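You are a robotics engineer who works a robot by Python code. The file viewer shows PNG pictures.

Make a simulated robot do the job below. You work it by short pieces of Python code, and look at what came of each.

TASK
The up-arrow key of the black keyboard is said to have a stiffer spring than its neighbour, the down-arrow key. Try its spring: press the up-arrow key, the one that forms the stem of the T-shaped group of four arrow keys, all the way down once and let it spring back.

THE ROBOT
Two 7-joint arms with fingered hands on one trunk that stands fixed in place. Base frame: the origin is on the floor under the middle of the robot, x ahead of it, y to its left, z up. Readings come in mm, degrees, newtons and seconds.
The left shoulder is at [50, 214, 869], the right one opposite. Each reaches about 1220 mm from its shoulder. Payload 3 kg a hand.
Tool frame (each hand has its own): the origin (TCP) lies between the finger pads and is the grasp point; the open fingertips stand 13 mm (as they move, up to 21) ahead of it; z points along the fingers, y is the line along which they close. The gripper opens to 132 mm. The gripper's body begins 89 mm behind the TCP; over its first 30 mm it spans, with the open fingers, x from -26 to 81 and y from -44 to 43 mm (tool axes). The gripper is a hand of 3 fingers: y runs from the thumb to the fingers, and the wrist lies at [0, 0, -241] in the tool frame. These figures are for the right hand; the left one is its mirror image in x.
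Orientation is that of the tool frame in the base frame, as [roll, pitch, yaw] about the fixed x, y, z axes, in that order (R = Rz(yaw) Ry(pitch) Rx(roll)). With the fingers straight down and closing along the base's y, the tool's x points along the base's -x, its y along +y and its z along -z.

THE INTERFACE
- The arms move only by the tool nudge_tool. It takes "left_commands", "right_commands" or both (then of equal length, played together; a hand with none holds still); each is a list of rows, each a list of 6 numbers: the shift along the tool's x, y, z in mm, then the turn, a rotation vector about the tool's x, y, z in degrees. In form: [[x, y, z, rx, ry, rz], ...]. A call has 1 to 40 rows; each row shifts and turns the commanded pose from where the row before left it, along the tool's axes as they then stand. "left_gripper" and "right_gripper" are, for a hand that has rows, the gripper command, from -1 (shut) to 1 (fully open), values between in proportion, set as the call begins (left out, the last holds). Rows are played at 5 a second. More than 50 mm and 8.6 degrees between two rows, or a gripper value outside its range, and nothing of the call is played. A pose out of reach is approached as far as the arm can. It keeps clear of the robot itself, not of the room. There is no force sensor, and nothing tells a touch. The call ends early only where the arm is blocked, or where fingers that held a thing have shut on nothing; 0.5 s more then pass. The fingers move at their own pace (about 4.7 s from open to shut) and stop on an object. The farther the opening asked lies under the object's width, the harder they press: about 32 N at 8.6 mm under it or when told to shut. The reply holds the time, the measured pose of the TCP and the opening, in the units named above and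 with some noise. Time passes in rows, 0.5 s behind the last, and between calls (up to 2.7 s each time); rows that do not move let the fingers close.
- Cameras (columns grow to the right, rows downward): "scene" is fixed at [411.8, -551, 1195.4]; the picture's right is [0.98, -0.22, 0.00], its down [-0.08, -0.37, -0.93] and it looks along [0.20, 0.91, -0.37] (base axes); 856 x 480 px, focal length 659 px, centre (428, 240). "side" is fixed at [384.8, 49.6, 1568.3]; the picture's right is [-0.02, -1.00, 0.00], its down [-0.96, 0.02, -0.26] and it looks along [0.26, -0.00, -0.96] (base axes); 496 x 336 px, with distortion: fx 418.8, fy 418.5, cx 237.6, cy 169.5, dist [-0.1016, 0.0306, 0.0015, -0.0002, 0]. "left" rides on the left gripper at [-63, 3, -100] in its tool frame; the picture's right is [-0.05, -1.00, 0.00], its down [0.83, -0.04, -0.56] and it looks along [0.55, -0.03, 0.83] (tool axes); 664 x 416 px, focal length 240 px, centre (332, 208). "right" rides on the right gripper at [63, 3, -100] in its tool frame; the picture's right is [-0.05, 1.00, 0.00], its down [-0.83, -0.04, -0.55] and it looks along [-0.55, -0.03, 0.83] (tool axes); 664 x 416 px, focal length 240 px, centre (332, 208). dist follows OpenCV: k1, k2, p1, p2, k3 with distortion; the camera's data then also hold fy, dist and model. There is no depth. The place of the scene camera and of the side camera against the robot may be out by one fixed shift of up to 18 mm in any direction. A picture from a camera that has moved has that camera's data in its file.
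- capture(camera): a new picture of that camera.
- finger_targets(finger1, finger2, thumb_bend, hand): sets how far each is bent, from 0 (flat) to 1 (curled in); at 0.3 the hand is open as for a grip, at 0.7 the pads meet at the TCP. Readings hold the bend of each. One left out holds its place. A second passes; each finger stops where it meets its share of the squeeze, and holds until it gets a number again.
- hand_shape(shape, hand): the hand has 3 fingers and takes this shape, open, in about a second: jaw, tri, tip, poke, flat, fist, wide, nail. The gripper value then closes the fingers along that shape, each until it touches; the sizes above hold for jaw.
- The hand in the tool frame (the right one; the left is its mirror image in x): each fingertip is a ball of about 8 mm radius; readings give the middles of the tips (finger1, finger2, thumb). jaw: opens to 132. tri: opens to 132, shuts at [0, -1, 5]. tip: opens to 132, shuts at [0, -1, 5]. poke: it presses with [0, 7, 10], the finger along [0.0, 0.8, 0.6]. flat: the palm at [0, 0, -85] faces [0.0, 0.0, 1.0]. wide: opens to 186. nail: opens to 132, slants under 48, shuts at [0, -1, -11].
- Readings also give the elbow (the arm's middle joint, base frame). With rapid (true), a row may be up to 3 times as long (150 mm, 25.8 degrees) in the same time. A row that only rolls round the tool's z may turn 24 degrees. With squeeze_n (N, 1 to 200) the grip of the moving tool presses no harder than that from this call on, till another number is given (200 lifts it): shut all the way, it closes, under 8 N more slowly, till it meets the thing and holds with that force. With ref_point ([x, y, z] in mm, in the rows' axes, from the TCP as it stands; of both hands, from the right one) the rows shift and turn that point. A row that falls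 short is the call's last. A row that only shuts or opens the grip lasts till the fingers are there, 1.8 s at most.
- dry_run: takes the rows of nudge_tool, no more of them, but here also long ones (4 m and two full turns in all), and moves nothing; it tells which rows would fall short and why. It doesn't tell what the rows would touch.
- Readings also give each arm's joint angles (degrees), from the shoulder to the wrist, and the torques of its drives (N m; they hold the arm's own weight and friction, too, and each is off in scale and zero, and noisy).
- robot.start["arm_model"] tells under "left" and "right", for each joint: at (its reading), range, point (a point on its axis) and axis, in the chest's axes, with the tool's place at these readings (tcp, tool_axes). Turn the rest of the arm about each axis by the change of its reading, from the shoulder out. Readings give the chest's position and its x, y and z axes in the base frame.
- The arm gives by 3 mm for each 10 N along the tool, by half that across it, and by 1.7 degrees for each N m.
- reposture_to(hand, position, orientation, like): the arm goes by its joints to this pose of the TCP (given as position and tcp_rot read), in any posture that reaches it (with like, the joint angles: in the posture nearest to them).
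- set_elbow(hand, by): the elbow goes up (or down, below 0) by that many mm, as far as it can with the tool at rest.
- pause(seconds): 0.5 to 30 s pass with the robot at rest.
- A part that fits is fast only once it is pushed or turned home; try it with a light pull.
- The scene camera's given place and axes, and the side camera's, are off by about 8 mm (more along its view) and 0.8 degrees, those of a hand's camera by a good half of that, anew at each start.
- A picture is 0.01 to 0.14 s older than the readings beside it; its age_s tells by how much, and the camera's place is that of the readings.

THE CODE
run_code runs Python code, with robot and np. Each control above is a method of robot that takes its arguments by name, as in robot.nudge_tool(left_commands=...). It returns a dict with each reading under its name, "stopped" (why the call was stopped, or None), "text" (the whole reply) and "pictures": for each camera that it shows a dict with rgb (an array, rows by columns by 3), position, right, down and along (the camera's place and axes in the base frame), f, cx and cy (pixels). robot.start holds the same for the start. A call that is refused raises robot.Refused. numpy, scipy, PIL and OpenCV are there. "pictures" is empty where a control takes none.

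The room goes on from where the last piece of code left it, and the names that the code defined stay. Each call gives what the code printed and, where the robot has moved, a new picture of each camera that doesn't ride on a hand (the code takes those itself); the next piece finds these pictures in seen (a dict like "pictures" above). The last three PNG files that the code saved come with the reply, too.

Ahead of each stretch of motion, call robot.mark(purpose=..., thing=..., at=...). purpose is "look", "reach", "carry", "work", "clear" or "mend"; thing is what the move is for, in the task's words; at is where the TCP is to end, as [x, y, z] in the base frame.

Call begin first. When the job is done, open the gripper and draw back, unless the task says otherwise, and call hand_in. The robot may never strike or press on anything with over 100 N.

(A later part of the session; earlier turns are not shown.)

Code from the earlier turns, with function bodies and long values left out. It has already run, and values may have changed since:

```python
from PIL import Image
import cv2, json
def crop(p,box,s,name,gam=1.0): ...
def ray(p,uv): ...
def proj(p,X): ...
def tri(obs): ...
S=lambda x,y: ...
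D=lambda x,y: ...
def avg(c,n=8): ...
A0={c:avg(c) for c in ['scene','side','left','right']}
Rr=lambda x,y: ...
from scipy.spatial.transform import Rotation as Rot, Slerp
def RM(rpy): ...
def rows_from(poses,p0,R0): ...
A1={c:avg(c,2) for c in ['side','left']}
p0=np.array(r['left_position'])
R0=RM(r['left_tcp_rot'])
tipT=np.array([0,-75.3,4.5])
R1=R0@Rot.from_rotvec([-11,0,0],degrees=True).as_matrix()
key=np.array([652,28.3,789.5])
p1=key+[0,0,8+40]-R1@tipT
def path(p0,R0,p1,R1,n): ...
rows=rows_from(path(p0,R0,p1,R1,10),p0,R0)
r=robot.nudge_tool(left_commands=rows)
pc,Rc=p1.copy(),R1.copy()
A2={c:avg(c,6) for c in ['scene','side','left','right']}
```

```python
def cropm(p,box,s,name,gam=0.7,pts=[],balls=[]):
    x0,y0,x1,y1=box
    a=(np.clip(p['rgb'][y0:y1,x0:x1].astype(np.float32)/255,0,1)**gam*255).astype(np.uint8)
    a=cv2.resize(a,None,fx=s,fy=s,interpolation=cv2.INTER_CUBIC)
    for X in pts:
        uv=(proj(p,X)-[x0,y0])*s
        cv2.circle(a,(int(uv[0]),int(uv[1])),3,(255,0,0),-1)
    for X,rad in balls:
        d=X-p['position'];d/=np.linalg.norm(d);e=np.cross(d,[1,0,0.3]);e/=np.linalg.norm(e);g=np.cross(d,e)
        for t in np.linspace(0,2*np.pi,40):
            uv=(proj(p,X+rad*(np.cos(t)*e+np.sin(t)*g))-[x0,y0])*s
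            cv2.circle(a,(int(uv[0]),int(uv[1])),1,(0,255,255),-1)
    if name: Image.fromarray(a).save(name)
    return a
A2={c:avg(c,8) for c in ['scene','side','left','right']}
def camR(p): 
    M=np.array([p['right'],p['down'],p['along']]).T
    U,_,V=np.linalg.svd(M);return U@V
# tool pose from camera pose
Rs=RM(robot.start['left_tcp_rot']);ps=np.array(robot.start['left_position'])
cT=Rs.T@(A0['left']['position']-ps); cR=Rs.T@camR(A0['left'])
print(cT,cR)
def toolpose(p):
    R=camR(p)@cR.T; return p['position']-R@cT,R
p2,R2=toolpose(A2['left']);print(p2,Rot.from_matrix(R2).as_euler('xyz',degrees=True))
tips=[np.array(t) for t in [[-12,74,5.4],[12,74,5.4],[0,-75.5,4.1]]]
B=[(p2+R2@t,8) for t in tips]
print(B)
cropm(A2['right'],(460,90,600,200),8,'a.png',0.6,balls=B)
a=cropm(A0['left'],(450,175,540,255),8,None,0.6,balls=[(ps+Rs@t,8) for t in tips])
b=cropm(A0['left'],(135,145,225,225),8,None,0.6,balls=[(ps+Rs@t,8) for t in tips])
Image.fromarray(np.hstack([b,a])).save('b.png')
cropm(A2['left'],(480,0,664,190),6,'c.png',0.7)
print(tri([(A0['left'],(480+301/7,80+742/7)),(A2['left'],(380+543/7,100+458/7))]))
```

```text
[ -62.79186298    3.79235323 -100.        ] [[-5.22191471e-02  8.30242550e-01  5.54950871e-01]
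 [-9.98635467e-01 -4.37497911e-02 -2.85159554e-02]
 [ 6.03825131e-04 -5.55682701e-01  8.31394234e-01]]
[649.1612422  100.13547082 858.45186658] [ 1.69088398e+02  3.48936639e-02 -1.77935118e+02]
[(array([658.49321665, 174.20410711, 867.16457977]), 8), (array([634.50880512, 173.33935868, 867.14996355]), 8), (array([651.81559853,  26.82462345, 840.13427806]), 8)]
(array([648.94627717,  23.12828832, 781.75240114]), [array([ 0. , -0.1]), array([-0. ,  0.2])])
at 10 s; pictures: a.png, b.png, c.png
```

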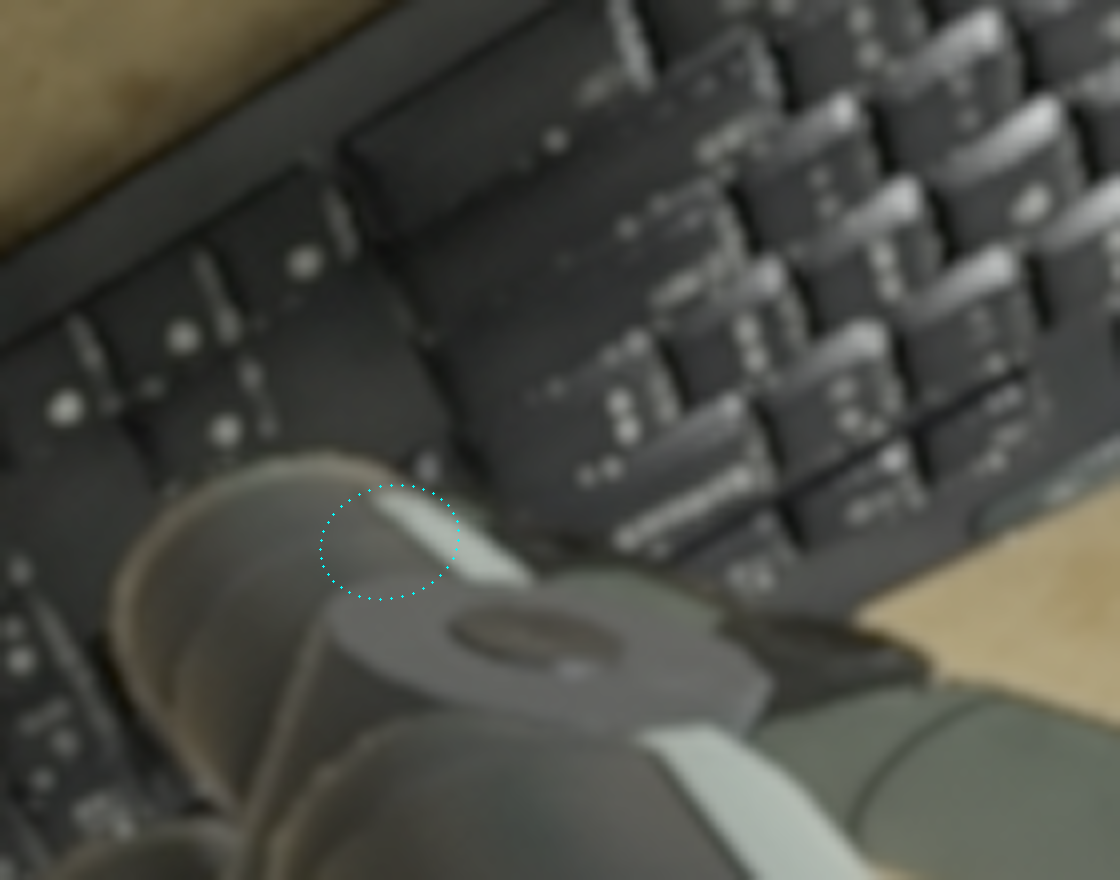

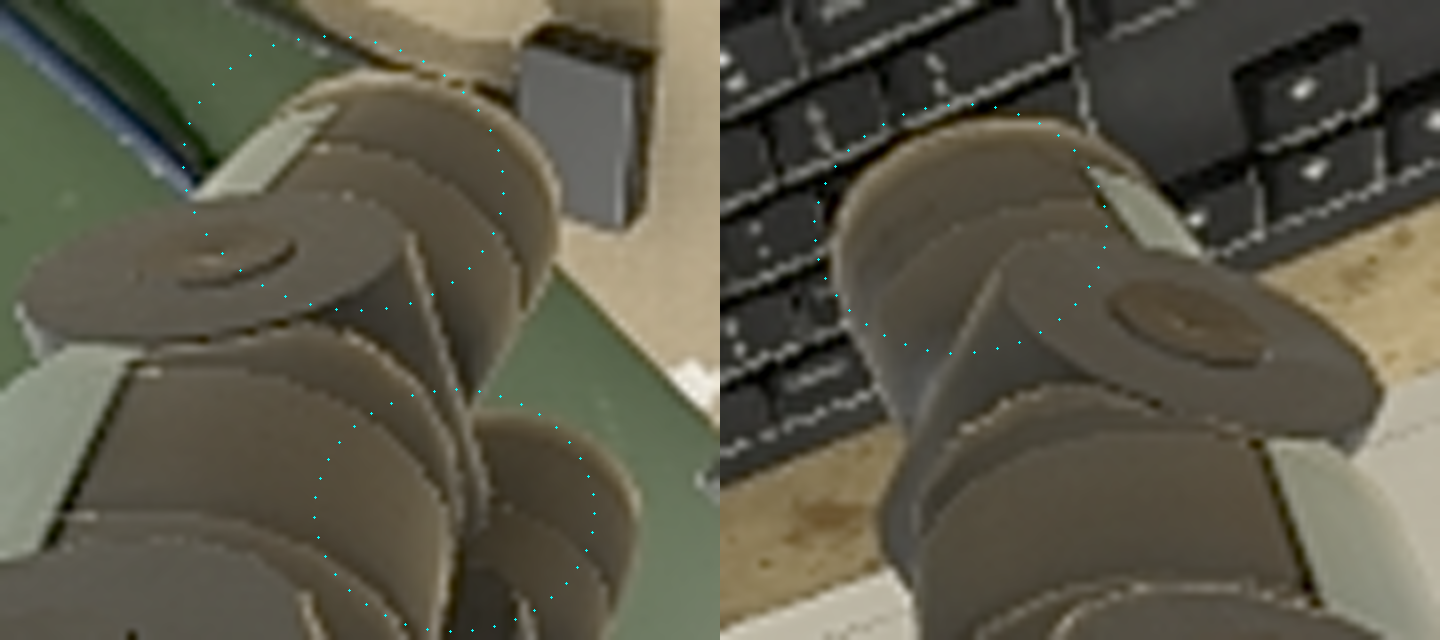

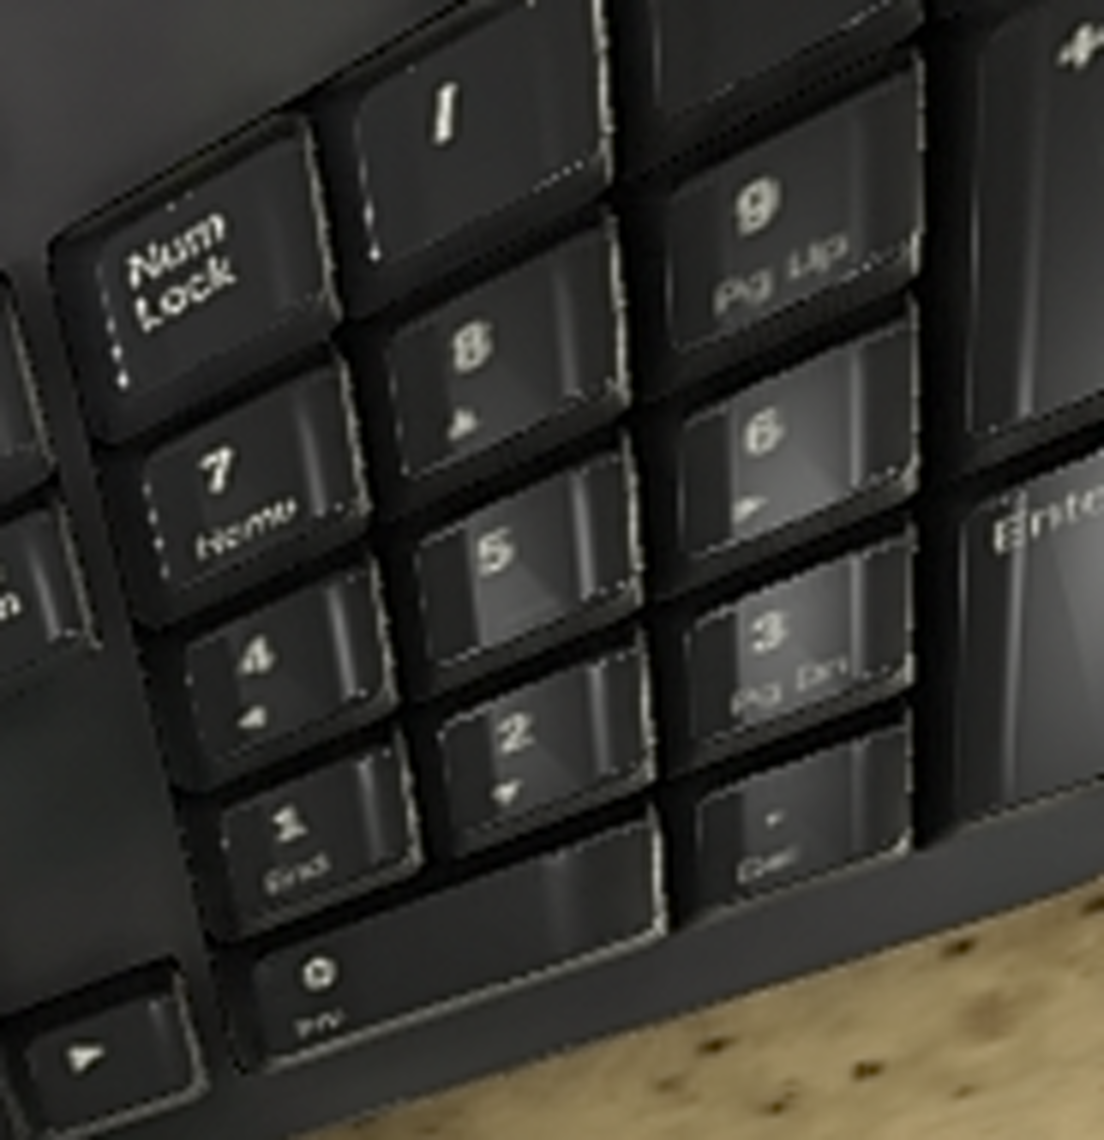

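```python
from scipy.optimize import least_squares
print([robot.capture(camera='left')['pictures']['left']['position'] for i in range(3)])
def cv(d,x0,y0,s): return {k:np.array([x0+v[0]/s,y0+v[1]/s]) for k,v in d.items()}
O={}
O['l0']=cv({'up':(301,742),'down':(311,814),'right':(419,769),'led':(564,203),'/':(681,303),'*':(821,236),'+':(953,281),'9':(811,344),'8':(677,404),'7':(547,462),'4':(549,551),'5':(675,496),'6':(806,438),'3':(800,528),'2':(675,582),'1':(552,635),'0':(556,714)},480,80,7)
O['l2']=cv({'/':(446,114),'9':(757,204),'8':(472,346),'7':(217,470),'4':(257,657),'5':(494,551),'6':(763,433),'3':(769,631),'2':(513,732),'1':(287,823),'0':(319,973),'+':(1082,46)},480,0,6)
O['l2'].update(cv({'up':(543,458),'down':(595,604),'left':(411,670),'right':(798,533)},380,100,7))
O['sc']=cv({'up':(453,360),'down':(404,399),'left':(333,369),'right':(478,432),'led':(819,286),'0':(571,469),'+':(941,442),'*':(900,367),'9':(858,410),'8':(778,380),'7':(706,348),'5':(738,419),'4':(659,388),'6':(817,451),'2':(695,461),'3':(777,495),'1':(617,428)},440,290,5)
O['sd']=cv({'up':(555,641),'down':(603,701),'left':(541,747),'right':(665,656),'led':(507,286),'0':(738,602),'+':(775,299),'*':(668,284),'9':(716,342),'8':(658,384),'6':(765,399),'5':(705,441),'4':(645,485),'3':(811,456),'2':(752,499),'1':(692,544)},170,60,8)
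O['r0']=cv({'up':(649,383),'down':(617,313),'left':(708,257),'right':(529,366),'0':(429,427),'1':(463,493),'4':(495,554),'2':(381,539),'5':(418,599),'3':(307,584),'6':(343,641),'9':(376,697),'*':(411,751),'+':(304,738)},380,80,6)
V={'l0':A0['left'],'l2':A2['left'],'sc':A0['scene'],'sd':A0['side'],'r0':A0['right']}
mount={'l0':'L','l2':'L','sc':'S','sd':'D','r0':'R'}
def ortho(p,z,x0=450,x1=1000,y0=-250,y1=450,res=1.0):
    xs,ys=np.meshgrid(np.arange(x1,x0,-res),np.arange(y1,y0,-res),indexing='ij')
    X=np.stack([xs.ravel(),ys.ravel(),np.full(xs.size,z)],1)
    uv=proj(p,X).reshape(*xs.shape,2).astype(np.float32)-0.5
    uv[((X-p['position'])@p['along']).reshape(xs.shape)<10]=-1
    return cv2.remap(p['rgb'].astype(np.float32),uv[...,0],uv[...,1],cv2.INTER_CUBIC),X.reshape(*xs.shape,3)
ims=[ortho(V[k],765)[0] for k in V]
ims.append(np.zeros_like(ims[0]))
Image.fromarray(np.clip(np.vstack([np.hstack(ims[:2]),np.hstack(ims[2:4]),np.hstack(ims[4:])]),0,255).astype(np.uint8)).save('a.png')
pr=np.array(robot.start['right_position']);Rr_=RM(robot.start['right_tcp_rot'])
a=cropm(A0['right'],(455,140,545,220),8,None,0.6,balls=[(pr+Rr_@t,8) for t in tips])
b=cropm(A0['right'],(120,175,210,255),8,None,0.6,balls=[(pr+Rr_@t,8) for t in tips])
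Image.fromarray(np.hstack([b,a])).save('b.png')
a=cropm(A0['scene'],(615,270,685,345),9,None,0.6,balls=[(pr+Rr_@t,8) for t in tips])
b=cropm(A0['scene'],(510,180,580,255),9,None,0.6,balls=[(pr+Rr_@t,8) for t in tips])
Image.fromarray(np.hstack([b,a])).save('c.png')
```

```text
[array([712.4,  87.2, 957.4]), array([712.4,  87.2, 957.4]), array([712.4,  87.2, 957.4])]
at 10 s; pictures: a.png, b.png, c.png
```

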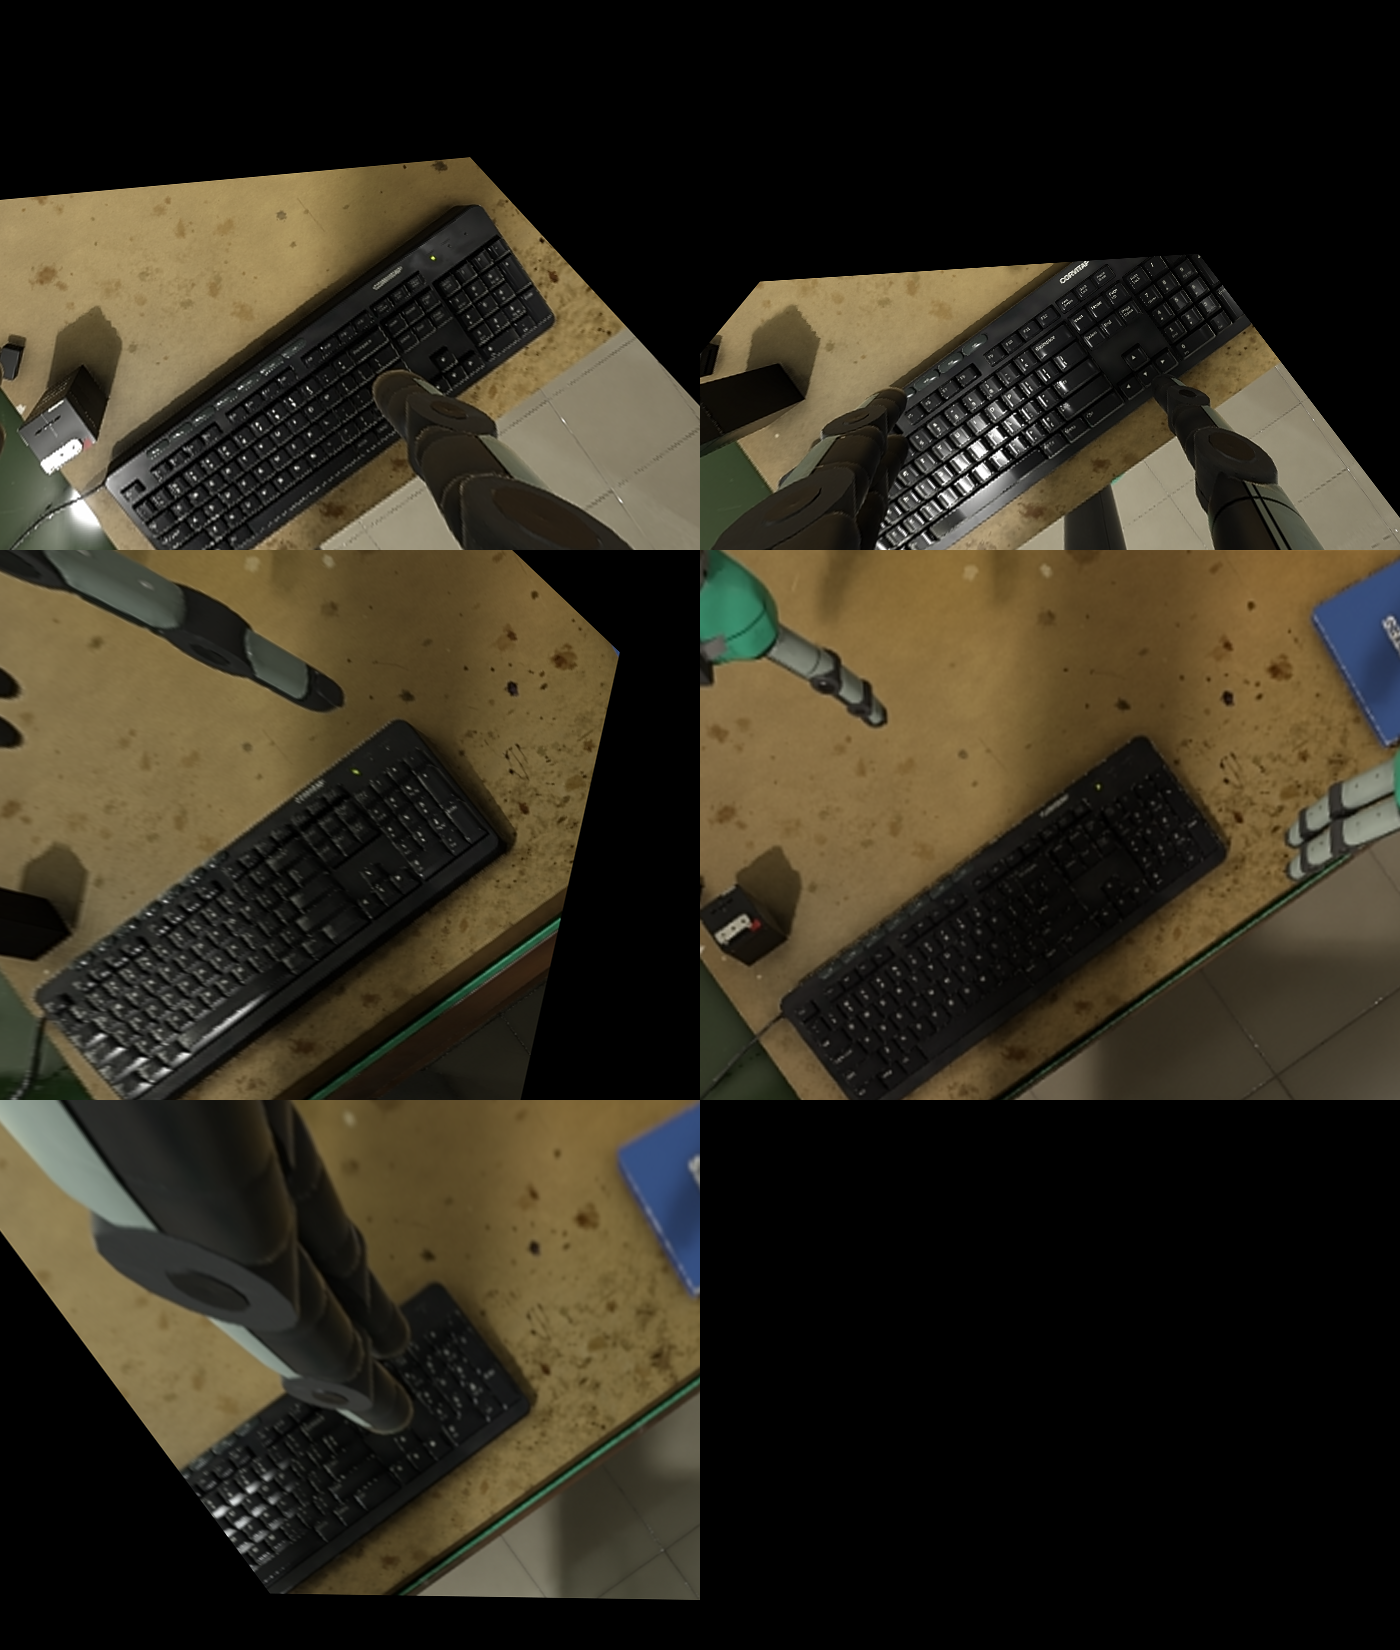

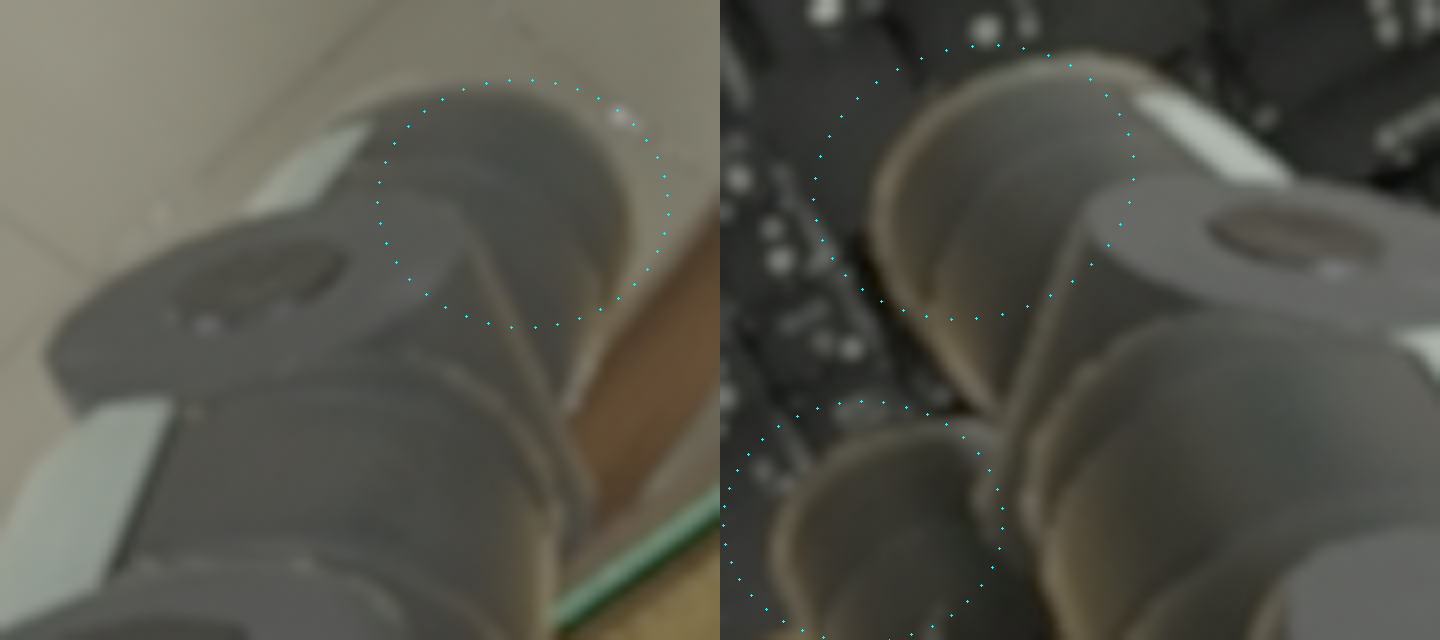

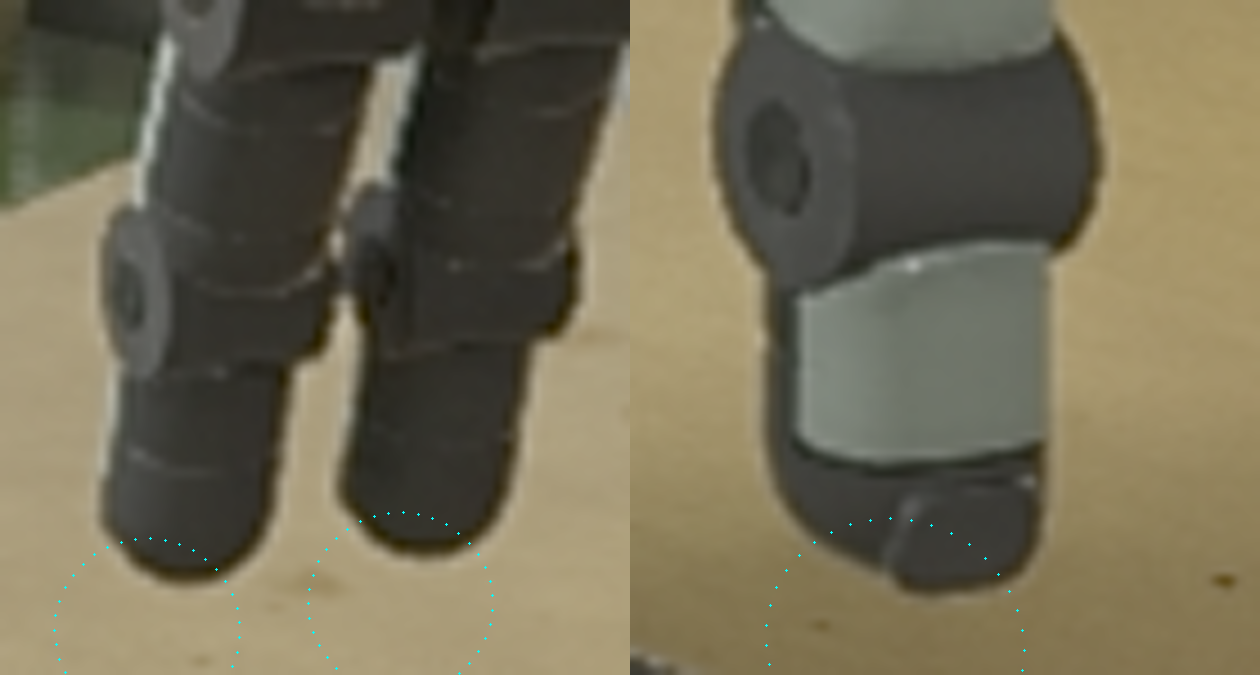

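```python
# desk stains, matched on the desk plane against the side picture
def hp(im):
    g=np.log(im.mean(2).clip(0)+8).astype(np.float32); return cv2.GaussianBlur(g,(0,0),1.3)-cv2.GaussianBlur(g,(0,0),7)
OR={k:ortho(V[k],765) for k in V}; H={k:hp(OR[k][0]) for k in V}
stains=[(425,157),(273,208),(38,268),(175,222),(164,199),(205,219),(97,281),(179,283),(196,312),(345,540),(527,147),(577,114),(526,95),(550,55),(535,234),(528,215),(487,355),(548,318),(346,20),(270,22),(250,160),(135,275)]
for i,(u,v) in enumerate(stains):
    w=11;T=H['sd'][v-w:v+w+1,u-w:u+w+1]
    if T.shape!=(2*w+1,2*w+1): continue
    got={}
    for k,(du,dv) in {'l0':(9,8),'l2':(8,4),'sc':(-20,-10),'r0':(5,0)}.items():
        s=9;uu,vv=u+du,v+dv
        if min(uu,vv)-w-s<0: continue
        I=H[k][vv-w-s:vv+w+s+1,uu-w-s:uu+w+s+1]
        if I.shape!=(2*(w+s)+1,)*2: continue
        m=cv2.matchTemplate(I,T,cv2.TM_CCOEFF_NORMED);j=np.unravel_index(m.argmax(),m.shape)
        if m.max()>0.8 and 0<j[0]<2*s and 0<j[1]<2*s:
            f=lambda a,b,c:0.5*(a-c)/(a-2*b+c)
            y=vv+j[0]-s+f(*m[j[0]-1:j[0]+2,j[1]]);x=uu+j[1]-s+f(*m[j[0],j[1]-1:j[1]+2])
            O[k]['st%d'%i]=proj(V[k],[1000-y,450-x,765]);got[k]=(round(x-u,1),round(y-v,1),round(float(m.max()),2))
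    if got:O['sd']['st%d'%i]=proj(V['sd'],[1000-v,450-u,765])
    print(i,got)
def L(l,x0,y0,s,off=0): return [np.array([x0+(a-off)/s,y0+b/s]) for a,b in l]
# hand poses
HP={'L0':(ps,Rs),'L2':(p2,R2),'R0':(pr,Rr_)}
ride={'l0':'L0','l2':'L2','r0':'R0'}
OUT=[('l0','L0',0,L([(380,71),(440,80),(500,113),(540,160),(558,210)],135,145,8)),
('l0','L0',1,L([(500,411),(560,421),(610,457),(637,510)],135,145,8)),
('l0','L0',2,L([(1010,117),(950,124),(890,152),(848,198),(831,250)],450,175,8,720)),
('r0','R0',2,L([(490,86),(550,100),(600,145),(628,200)],120,175,8)),
('r0','R0',1,L([(1070,50),(1000,63),(940,98),(890,155),(871,215)],455,140,8,720)),
('r0','R0',0,L([(940,418),(870,432),(810,468),(775,520)],455,140,8,720)),
('sc','R0',1,L([(101,510),(115,545),(150,573),(190,582),(230,572),(262,540),(275,500)],510,180,9)),
('sc','R0',0,L([(338,490),(352,522),(385,548),(425,556),(465,546),(497,516),(511,478)],510,180,9)),
('sc','R0',2,L([(770,460),(785,505),(820,545),(860,567),(1046,450)],615,270,9,630))]
HF0={'tD':[-10,-73,-18],'tP':[-11,-59,-50],'fD':[-21,72,-17],'fP':[-22,58,-47],'s1':[0,-72,-40],'s2':[0,-77,-31]}
HF=[('l0','L0','tD',L([(1190,320)],450,175,8,720)),('l0','L0','fD',L([(215,255)],135,145,8)),('l0','L0','tP',L([(1057,538)],0,0,2)),('l0','L0','fP',L([(270,458)],0,0,2)),
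('r0','R0','tD',L([(258,280)],120,175,8)),('r0','R0','fD',L([(1297,238)],455,140,8,720)),('r0','R0','tP',L([(252,535)],0,0,2)),('r0','R0','fP',L([(1140,448)],0,0,2)),
('sc','R0','tD',L([(778,158)],615,270,9,630)),('sc','R0','fD',L([(128,293)],510,180,9)),('sc','R0','tP',L([(617,602)],470,80,4)),('sc','R0','fP',L([(245,387)],470,80,4)),
('sc','R0','s1',L([(722,676)],470,80,4)),('sc','R0','s2',L([(728,744)],470,80,4)),('sc','L0','s2',L([(271,240)],470,80,4)),
('sc','L2','s1',L([(533,122)],470,270,8)),('sc','L2','s2',L([(534,197)],470,270,8))]
def solve(verbose=True):
    names=sorted({n for k in O for n in O[k] if sum(n in O[j] for j in O)>=2})
    X0={n:tri([(V[k],O[k][n]) for k in O if n in O[k]])[0] for n in names}
    blocks=[('m'+m,6) for m in 'LRSD']+[('h'+h,6) for h in HP]+[('X'+n,3) for n in names]+[('F'+n,3) for n in HF0]+[('rad',1),('desk',1),('tips',9)]
    idx={};c=0
    for n,k in blocks: idx[n]=slice(c,c+k);c+=k
    def hand(x,h):
        d=x[idx['h'+h]];p,R=HP[h];return p+d[:3],Rot.from_rotvec(d[3:],degrees=True).as_matrix()@R
    def cam(x,k):
        p=dict(V[k]);M=camR(p);o=p['position']
        if k in ride:
            a,A=HP[ride[k]];b,Bm=hand(x,ride[k]);o=b+Bm@A.T@(o-a);M=Bm@A.T@M
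        d=x[idx['m'+mount[k]]];o=o+M@d[:3];M=M@Rot.from_rotvec(d[3:],degrees=True).as_matrix()
        p.update(position=o,right=M[:,0],down=M[:,1],along=M[:,2]);return p
    def res(x,lab=False):
        C={k:cam(x,k) for k in V};Hh={h:hand(x,h) for h in HP};out=[]
        for k in O:
            for n,uv in O[k].items():
                if n in X0: out.append(((k,n),(proj(C[k],X0[n]+x[idx['X'+n]])-uv)/0.3))
        for n in names:
            if n.startswith('st'): out.append((('z',n),(X0[n][2]+x[idx['X'+n]][2]-765-x[idx['desk']])/0.2))
        for k,h,t,pts in OUT:
            X=Hh[h][0]+Hh[h][1]@(tips[t]+x[idx['tips']][3*t:3*t+3])
            out.append((('out',k,h,t),np.array([np.linalg.norm(np.cross(X-C[k]['position'],ray(C[k],uv)[1]))-8-x[idx['rad']][0] for uv in pts])/0.35))
        for k,h,n,pts in HF:
            f=(HF0[n]+x[idx['F'+n]])*([-1,1,1] if h[0]=='R' else [1,1,1])
            out.append((('hf',k,h,n),(proj(C[k],Hh[h][0]+Hh[h][1]@f)-pts[0])/(0.4 if n[0]=='s' else 0.9)))
        for m in 'LRSD': out.append((('m',m),x[idx['m'+m]]/(([3]*3+[.35]*3) if m in 'LR' else ([10]*3+[.6]*3))))
        for h in HP: out.append((('h',h),x[idx['h'+h]]/([0.8]*3+[.1]*3)))
        for n in HF0: out.append((('F',n),x[idx['F'+n]]/[1.5,5,5]))
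        out.append((('rad',),x[idx['rad']]/0.5));out.append((('tips',),x[idx['tips']]/0.3))
        return out if lab else np.concatenate([o[1] for o in out])
    s=least_squares(res,np.zeros(c),loss='soft_l1',f_scale=1.5);x=s.x
    if verbose:
        print('rms',np.sqrt(np.mean(s.fun**2)))
        for l,v in res(x,True):
            if np.abs(v).max()>2.2:print(l,v.round(1))
        for n in idx:
            if n[0]!='X':print(n,x[idx[n]].round(2))
    X={n:X0[n]+x[idx['X'+n]] for n in names}
    cov=np.linalg.inv(s.jac.T@s.jac);h=list(HP)[-1] if list(HP)[-1][0]=='L' else 'L2'
    J=np.zeros((3,c));J[:,idx['Xup']]=np.eye(3);J[:,idx['h'+h].start:idx['h'+h].start+3]=-np.eye(3)
    print('sd rel',np.sqrt(np.diag(J@cov@J.T)))
    return X,{k:cam(x,k) for k in V},{h:hand(x,h) for h in HP}
X,C,Hh=solve()
for n in X:
    if not n.startswith('st'):print(n,X[n].round(1))
print('pitch',np.linalg.norm(X['left']-X['right'])/2,np.linalg.norm(X['9']-X['3'])/2,np.linalg.norm(X['7']-X['9'])/2)
print('thumb',Hh['L2'][0]+Hh['L2'][1]@tips[2])
```

```text
0 {'sc': (np.float64(-15.8), np.float64(-9.0), 1.0), 'r0': (np.float64(5.0), np.float64(0.5), 0.99)}
1 {'sc': (np.float64(-15.7), np.float64(-7.3), 0.99)}
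2 {}
3 {'sc': (np.float64(-15.7), np.float64(-6.5), 0.95)}
4 {'sc': (np.float64(-15.8), np.float64(-6.2), 0.88)}
5 {'sc': (np.float64(-15.5), np.float64(-6.7), 0.98)}
6 {'sc': (np.float64(-14.9), np.float64(-5.6), 0.96)}
7 {'sc': (np.float64(-14.8), np.float64(-6.2), 0.98), 'r0': (np.float64(3.0), np.float64(3.7), 0.98)}
8 {'r0': (np.float64(3.6), np.float64(3.7), 0.95)}
10 {'sc': (np.float64(-15.6), np.float64(-9.9), 0.99), 'r0': (np.float64(6.7), np.float64(0.1), 0.97)}
11 {'sc': (np.float64(-15.8), np.float64(-10.6), 0.98), 'r0': (np.float64(7.4), np.float64(-0.9), 0.98)}
12 {'sc': (np.float64(-16.0), np.float64(-10.1), 0.99), 'r0': (np.float64(6.1), np.float64(-1.2), 0.99)}
13 {'r0': (np.float64(6.4), np.float64(-2.1), 0.98)}
14 {'sc': (np.float64(-14.7), np.float64(-9.4), 0.97), 'r0': (np.float64(7.0), np.float64(1.3), 0.97)}
15 {'sc': (np.float64(-15.0), np.float64(-9.3), 0.98), 'r0': (np.float64(6.8), np.float64(1.1), 0.98)}
16 {'r0': (np.float64(6.9), np.float64(3.0), 0.88)}
17 {'sc': (np.float64(-13.9), np.float64(-8.8), 0.98), 'r0': (np.float64(7.4), np.float64(2.7), 0.97)}
18 {'r0': (np.float64(3.3), np.float64(-2.1), 0.97)}
19 {}
20 {'sc': (np.float64(-16.8), np.float64(-7.1), 0.81)}
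21 {'sc': (np.float64(-15.2), np.float64(-6.1), 0.96)}
rms 0.49235232975516446
('out', 'sc', 'R0', 2) [1.  0.9 0.5 0.3 2.3]
('m', 'R') [ 0.1 -0.4  2.2  0.7 -0.6 -0.7]
('tips',) [ 1.2  0.1 -0.8 -0.9 -0.4 -1.  -0.2  0.1  3.1]
mL [-3.09 -2.14 -0.83 -0.18  0.16 -0.06]
mR [ 0.27 -1.32  6.65  0.25 -0.2  -0.24]
mS [ -5.43   9.75 -13.61  -0.13   0.04   0.13]
mD [10.02  8.57 13.19  0.33  0.26 -0.34]
hL0 [ 0.14 -0.31  0.06 -0.03 -0.01  0.03]
hL2 [ 0.12  0.64 -0.98  0.04  0.03  0.03]
hR0 [-0.18 -0.14  1.06  0.09  0.04 -0.04]
FtD [0.49 1.69 1.74]
FtP [0.54 1.2  2.18]
FfD [ 1.37 -1.68  1.06]
FfP [ 0.65 -0.31 -2.21]
Fs1 [0.06 1.13 0.04]
Fs2 [0.05 2.36 0.39]
rad [0.29]
desk [2.71]
tips [ 0.37  0.04 -0.24 -0.26 -0.12 -0.3  -0.05  0.03  0.92]
sd rel [0.41631404 0.41464533 0.7030557 ]
* [746.4  -1.3 788.9]
+ [742.  -28.3 787.7]
/ [734.7  13.3 788.5]
0 [662.4 -16.5 784.9]
1 [677.6  -5.2 785.6]
2 [689.  -20.5 785.4]
3 [700.5 -35.7 785.5]
4 [692.8   5.9 786.4]
5 [704.2  -9.1 786.5]
6 [715.5 -24.4 786.7]
7 [708.2  17.6 787.5]
8 [719.5   2.  787.4]
9 [730.8 -13.  787.6]
down [637.4  17.1 784.6]
led [747.1  38.8 785.8]
left [626.1  32.2 784.5]
right [648.6   1.7 784.5]
up [652.6  28.3 785.7]
pitch 18.944409568003746 18.99003489926377 19.03537883572016
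thumb [651.9651108   27.47972786 839.10221608]
at 10 s; pictures: none, as the robot has not moved
```

```python
def match_stains(C,zd,keys):
    H={k:hp(ortho(C[k],zd)[0]) for k in list(keys)+['sd']}
    for i,(u0,v0) in enumerate(stains):
        uv=proj(V['sd'],[1000-v0,450-u0,765]);o,d=ray(C['sd'],uv);Pp=o+d*(zd-o[2])/d[2]
        u,v=450-Pp[1],1000-Pp[0];w=11;s=5
        T=cv2.getRectSubPix(H['sd'],(2*w+1,)*2,(float(u),float(v)));got={}
        for k in keys:
            I=cv2.getRectSubPix(H[k],(2*(w+s)+1,)*2,(float(u),float(v)))
            m=cv2.matchTemplate(I,T,cv2.TM_CCOEFF_NORMED);j=np.unravel_index(m.argmax(),m.shape)
            got[k]=round(float(m.max()),2)
            if m.max()>0.8 and 0<j[0]<2*s and 0<j[1]<2*s:
                f=lambda a,b,c:0.5*(a-c)/(a-2*b+c)
                y=v+j[0]-s+f(*m[j[0]-1:j[0]+2,j[1]]);x=u+j[1]-s+f(*m[j[0],j[1]-1:j[1]+2])
                O[k]['st%d'%i]=proj(C[k],[1000-y,450-x,zd]);O['sd']['st%d'%i]=uv;got[k]=(round(float(x-u),1),round(float(y-v),1),got[k])
        print(i,got)
match_stains(C,767.7,['l0','l2'])
import inspect
src='''
def solve(verbose=True,hrel='L2'):
    names=sorted({n for k in O for n in O[k] if sum(n in O[j] for j in O)>=2})
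    X0={n:tri([(V[k],O[k][n]) for k in O if n in O[k]])[0] for n in names}
    blocks=[('m'+m,6) for m in 'LRSD']+[('h'+h,6) for h in HP]+[('X'+n,3) for n in names]+[('F'+n,3) for n in HF0]+[('rad',2),('desk',1),('tips',9)]
    idx={};c=0
    for n,k in blocks: idx[n]=slice(c,c+k);c+=k
    def hand(x,h):
        d=x[idx['h'+h]];p,R=HP[h];return p+d[:3],Rot.from_rotvec(d[3:],degrees=True).as_matrix()@R
    def cam(x,k):
        p=dict(V[k]);M=camR(p);o=p['position']
        if k in ride:
            a,A=HP[ride[k]];b,Bm=hand(x,ride[k]);o=b+Bm@A.T@(o-a);M=Bm@A.T@M
        d=x[idx['m'+mount[k]]];o=o+M@d[:3];M=M@Rot.from_rotvec(d[3:],degrees=True).as_matrix()
        p.update(position=o,right=M[:,0],down=M[:,1],along=M[:,2]);return p
    def res(x,lab=False):
        C={k:cam(x,k) for k in V};Hh={h:hand(x,h) for h in HP};out=[]
        for k in O:
            for n,uv in O[k].items():
                if n in X0: out.append(((k,n),(proj(C[k],X0[n]+x[idx['X'+n]])-uv)/0.25))
        for n in names:
            if n.startswith('st'): out.append((('z',n),(X0[n][2]+x[idx['X'+n]][2]-765-x[idx['desk']])/0.2))
        for k,h,t,pts in OUT:
            X=Hh[h][0]+Hh[h][1]@(tips[t]+x[idx['tips']][3*t:3*t+3])
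            out.append((('out',k,h,t),np.array([np.linalg.norm(np.cross(X-C[k]['position'],ray(C[k],uv)[1]))-8-x[idx['rad']][int(t==2)] for uv in pts])/0.35))
        for k,h,n,pts in HF:
            f=(HF0[n]+x[idx['F'+n]])*([-1,1,1] if h[0]=='R' else [1,1,1])
            out.append((('hf',k,h,n),(proj(C[k],Hh[h][0]+Hh[h][1]@f)-pts[0])/(0.4 if n[0]=='s' else 0.9)))
        for m in 'LRSD': out.append((('m',m),x[idx['m'+m]]/(([3]*3+[.35]*3) if m in 'LR' else ([10]*3+[.6]*3))))
        for h in HP: out.append((('h',h),x[idx['h'+h]]/([0.8]*3+[.1]*3)))
        for n in HF0: out.append((('F',n),x[idx['F'+n]]/[1.5,5,5]))
        out.append((('rad',),(x[idx['rad']]-.4)/0.7));out.append((('tips',),x[idx['tips']]/0.3))
        return out if lab else np.concatenate([o[1] for o in out])
    s=least_squares(res,np.zeros(c),loss='soft_l1',f_scale=1.5);x=s.x
    if verbose:
        print('rms',np.sqrt(np.mean(s.fun**2)))
        for l,v in res(x,True):
            if np.abs(v).max()>2.2:print(l,v.round(1))
        for n in idx:
            if n[0]!='X':print(n,x[idx[n]].round(2))
    X={n:X0[n]+x[idx['X'+n]] for n in names}
    cov=np.linalg.inv(s.jac.T@s.jac);h=hrel
    J=np.zeros((3,c));J[:,idx['Xup']]=np.eye(3);J[:,idx['h'+h].start:idx['h'+h].start+3]=-np.eye(3)
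    print('sd rel',np.sqrt(np.diag(J@cov@J.T)))
    return X,{k:cam(x,k) for k in V},{h:hand(x,h) for h in HP}
'''
exec(src)
X,C,Hh=solve()
for n in ['up','down','left','right','led']:print(n,X[n].round(1))
print('pitch',np.linalg.norm(X['left']-X['right'])/2,np.linalg.norm(X['9']-X['3'])/2,np.linalg.norm(X['7']-X['9'])/2)
print('thumb',Hh['L2'][0]+Hh['L2'][1]@tips[2])
def onz(p,uv,z):
    o,d=ray(p,uv);return o+d*(z-o[2])/d[2]
ku=X['up']-X['down'];ku/=np.linalg.norm(ku);kr=X['right']-X['left'];kr/=np.linalg.norm(kr)
for uv in L([(470,440),(640,372),(685,497),(507,563)],380,100,7):
    q=onz(C['l2'],uv,X['up'][2]+0.2)-X['up'];print(q@kr,q@ku)
for uv in L([(580,345),(710,398),(635,465),(505,412)],480,330,12):
    q=onz(C['sc'],uv,X['up'][2]+0.2)-X['up'];print(q@kr,q@ku)
cropm(C['l2'],(435,140,490,195),18,'a.png',0.5)
```

```text
0 {'l0': 0.36, 'l2': 0.0}
1 {'l0': (-0.4, -0.1, 0.99), 'l2': 0.0}
2 {'l0': (-1.8, -0.4, 0.99), 'l2': 0.25}
3 {'l0': (-1.1, -0.2, 0.99), 'l2': 0.0}
4 {'l0': (-1.1, 0.2, 0.94), 'l2': 0.0}
5 {'l0': (-0.8, -0.2, 0.99), 'l2': 0.0}
6 {'l0': (-1.4, -0.2, 0.99), 'l2': -0.14}
7 {'l0': (-0.9, -0.2, 0.99), 'l2': 0.33}
8 {'l0': (-0.9, 0.0, 0.96), 'l2': (-0.8, -0.7, 0.96)}
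9 {'l0': 0.34, 'l2': 0.31}
10 {'l0': 0.0, 'l2': 0.0}
11 {'l0': 0.0, 'l2': 0.0}
12 {'l0': 0.0, 'l2': 0.0}
13 {'l0': 0.0, 'l2': 0.0}
14 {'l0': 0.43, 'l2': 0.0}
15 {'l0': 0.25, 'l2': 0.0}
16 {'l0': 0.21, 'l2': 0.21}
17 {'l0': 0.74, 'l2': 0.1}
18 {'l0': 0.0, 'l2': 0.0}
19 {'l0': 0.0, 'l2': 0.0}
20 {'l0': 0.33, 'l2': 0.0}
21 {'l0': (-1.4, -0.4, 0.96), 'l2': 0.31}
rms 0.46565366057462465
('sc', '7') [-2.5 -0.1]
('m', 'R') [ 0.1 -0.4  2.3  0.7 -0.2 -0.4]
mL [-3.36 -2.06 -0.68 -0.17  0.16 -0.15]
mR [ 0.26 -1.25  6.76  0.25 -0.08 -0.15]
mS [ -5.05  10.67 -13.36  -0.04  -0.     0.13]
mD [12.35  6.91 11.    0.2   0.05 -0.34]
hL0 [ 0.24 -0.2   0.16 -0.06 -0.01 -0.04]
hL2 [ 0.05  0.81 -0.93  0.03  0.02  0.06]
hR0 [-0.22 -0.36  0.8   0.06  0.04  0.01]
FtD [0.54 2.   1.86]
FtP [0.59 1.44 2.3 ]
FfD [ 1.43 -1.61  0.79]
FfP [ 0.71 -0.28 -2.39]
Fs1 [0.08 1.34 0.13]
Fs2 [0.09 2.61 0.46]
rad [-0.1   0.99]
desk [2.71]
tips [ 0.38  0.02 -0.06 -0.3  -0.17 -0.13 -0.04  0.09  0.14]
sd rel [0.37870994 0.37143469 0.51914076]
up [652.6  28.8 785.7]
down [637.4  17.6 784.7]
left [626.   32.7 784.5]
right [648.6   2.3 784.5]
led [747.1  39.4 786. ]
pitch 18.94174787248735 18.992129297660107 19.041500238381893
thumb [651.93240645  27.64438098 839.1749425 ]
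-5.522106145555843 4.9345066032285345
10.177986764403759 4.863965380904867
10.490374650964847 -9.797645131601739
-6.38410424446584 -9.784482530821577
-5.115962770199583 3.7625725746557257
9.050765045354899 3.9594990749166055
9.856201189305796 -10.136276817693174
-4.099856531632452 -10.490275485021453
at 10 s; pictures: a.png
```

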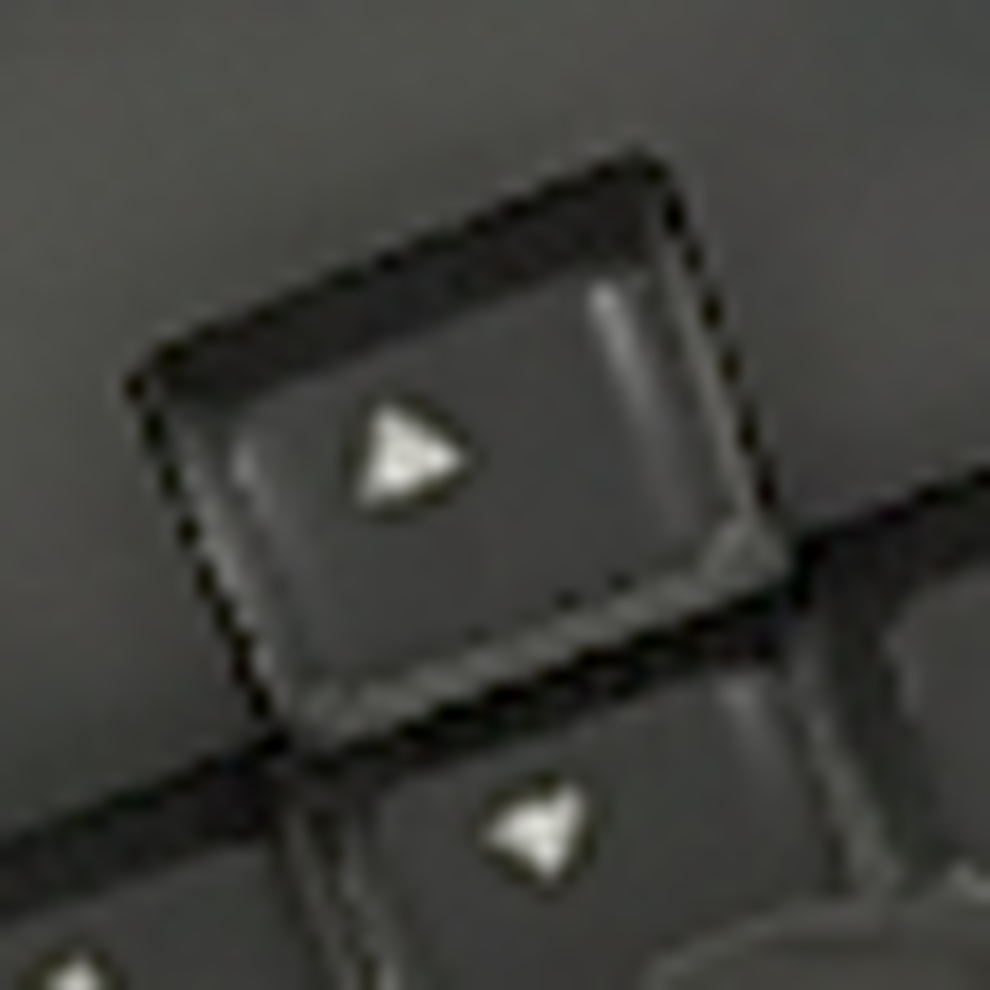

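```python
th=Hh['L2'][0]+Hh['L2'][1]@tips[2]
d=np.array([652.3,27.0,785.6+9+5])-th;print(d)
rows=rows_from(path(pc,Rc,pc+d,Rc,5),pc,Rc)
robot.mark(purpose="reach",thing="up-arrow key of the black keyboard",at=[float(v) for v in pc+d])
r=robot.nudge_tool(left_commands=rows);pc=pc+d;r3=r
print(pc);print({k:v for k,v in r.items() if k.startswith('left') or k=='stopped'})
A3={c:avg(c,6) for c in ['scene','left','right']}
p3,R3=toolpose(A3['left']);print(p3,Rot.from_matrix(R3).as_euler('xyz',degrees=True))
crop(A3['left'],(400,100,664,280),5,'a.png',0.6)
crop(A3['scene'],(470,270,600,400),8,'b.png',0.6)
crop(A3['right'],(450,100,540,180),10,'c.png',0.6)
```

```text
[  0.36759355  -0.64438098 -39.5749425 ]
[649.56306135 100.65965568 816.71029718]
{'stopped': None, 'left_position': [651.0, 98.7, 817.5], 'left_tcp_rot': [169.1, -0.1, -177.7], 'left_gripper_width': 132.0, 'left_shape': 'jaw', 'left_bend': [0.3, 0.3, 0.3], 'left_fingertips': [[-11.7, 74.3, 6.0], [12.0, 73.4, 4.9], [0.7, -75.7, 3.7]], 'left_joint angles': [-3.6, 15.2, -11.8, 18.9, 7.1, 20.3, 108.7], 'left_joint torques': [0.34, -18.96, 1.52, -3.41, -0.57, 0.16, 0.0], 'left_elbow': [464.3, 73.9, 1260.8], "left joints allow a turn about the tool's z of": [290.0, -60.0]}
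[650.58906852  98.96168271 818.58840779] [ 1.69082699e+02  2.91459017e-03 -1.77861235e+02]
at 11 s; pictures: scene, side, a.png, b.png, c.png
```

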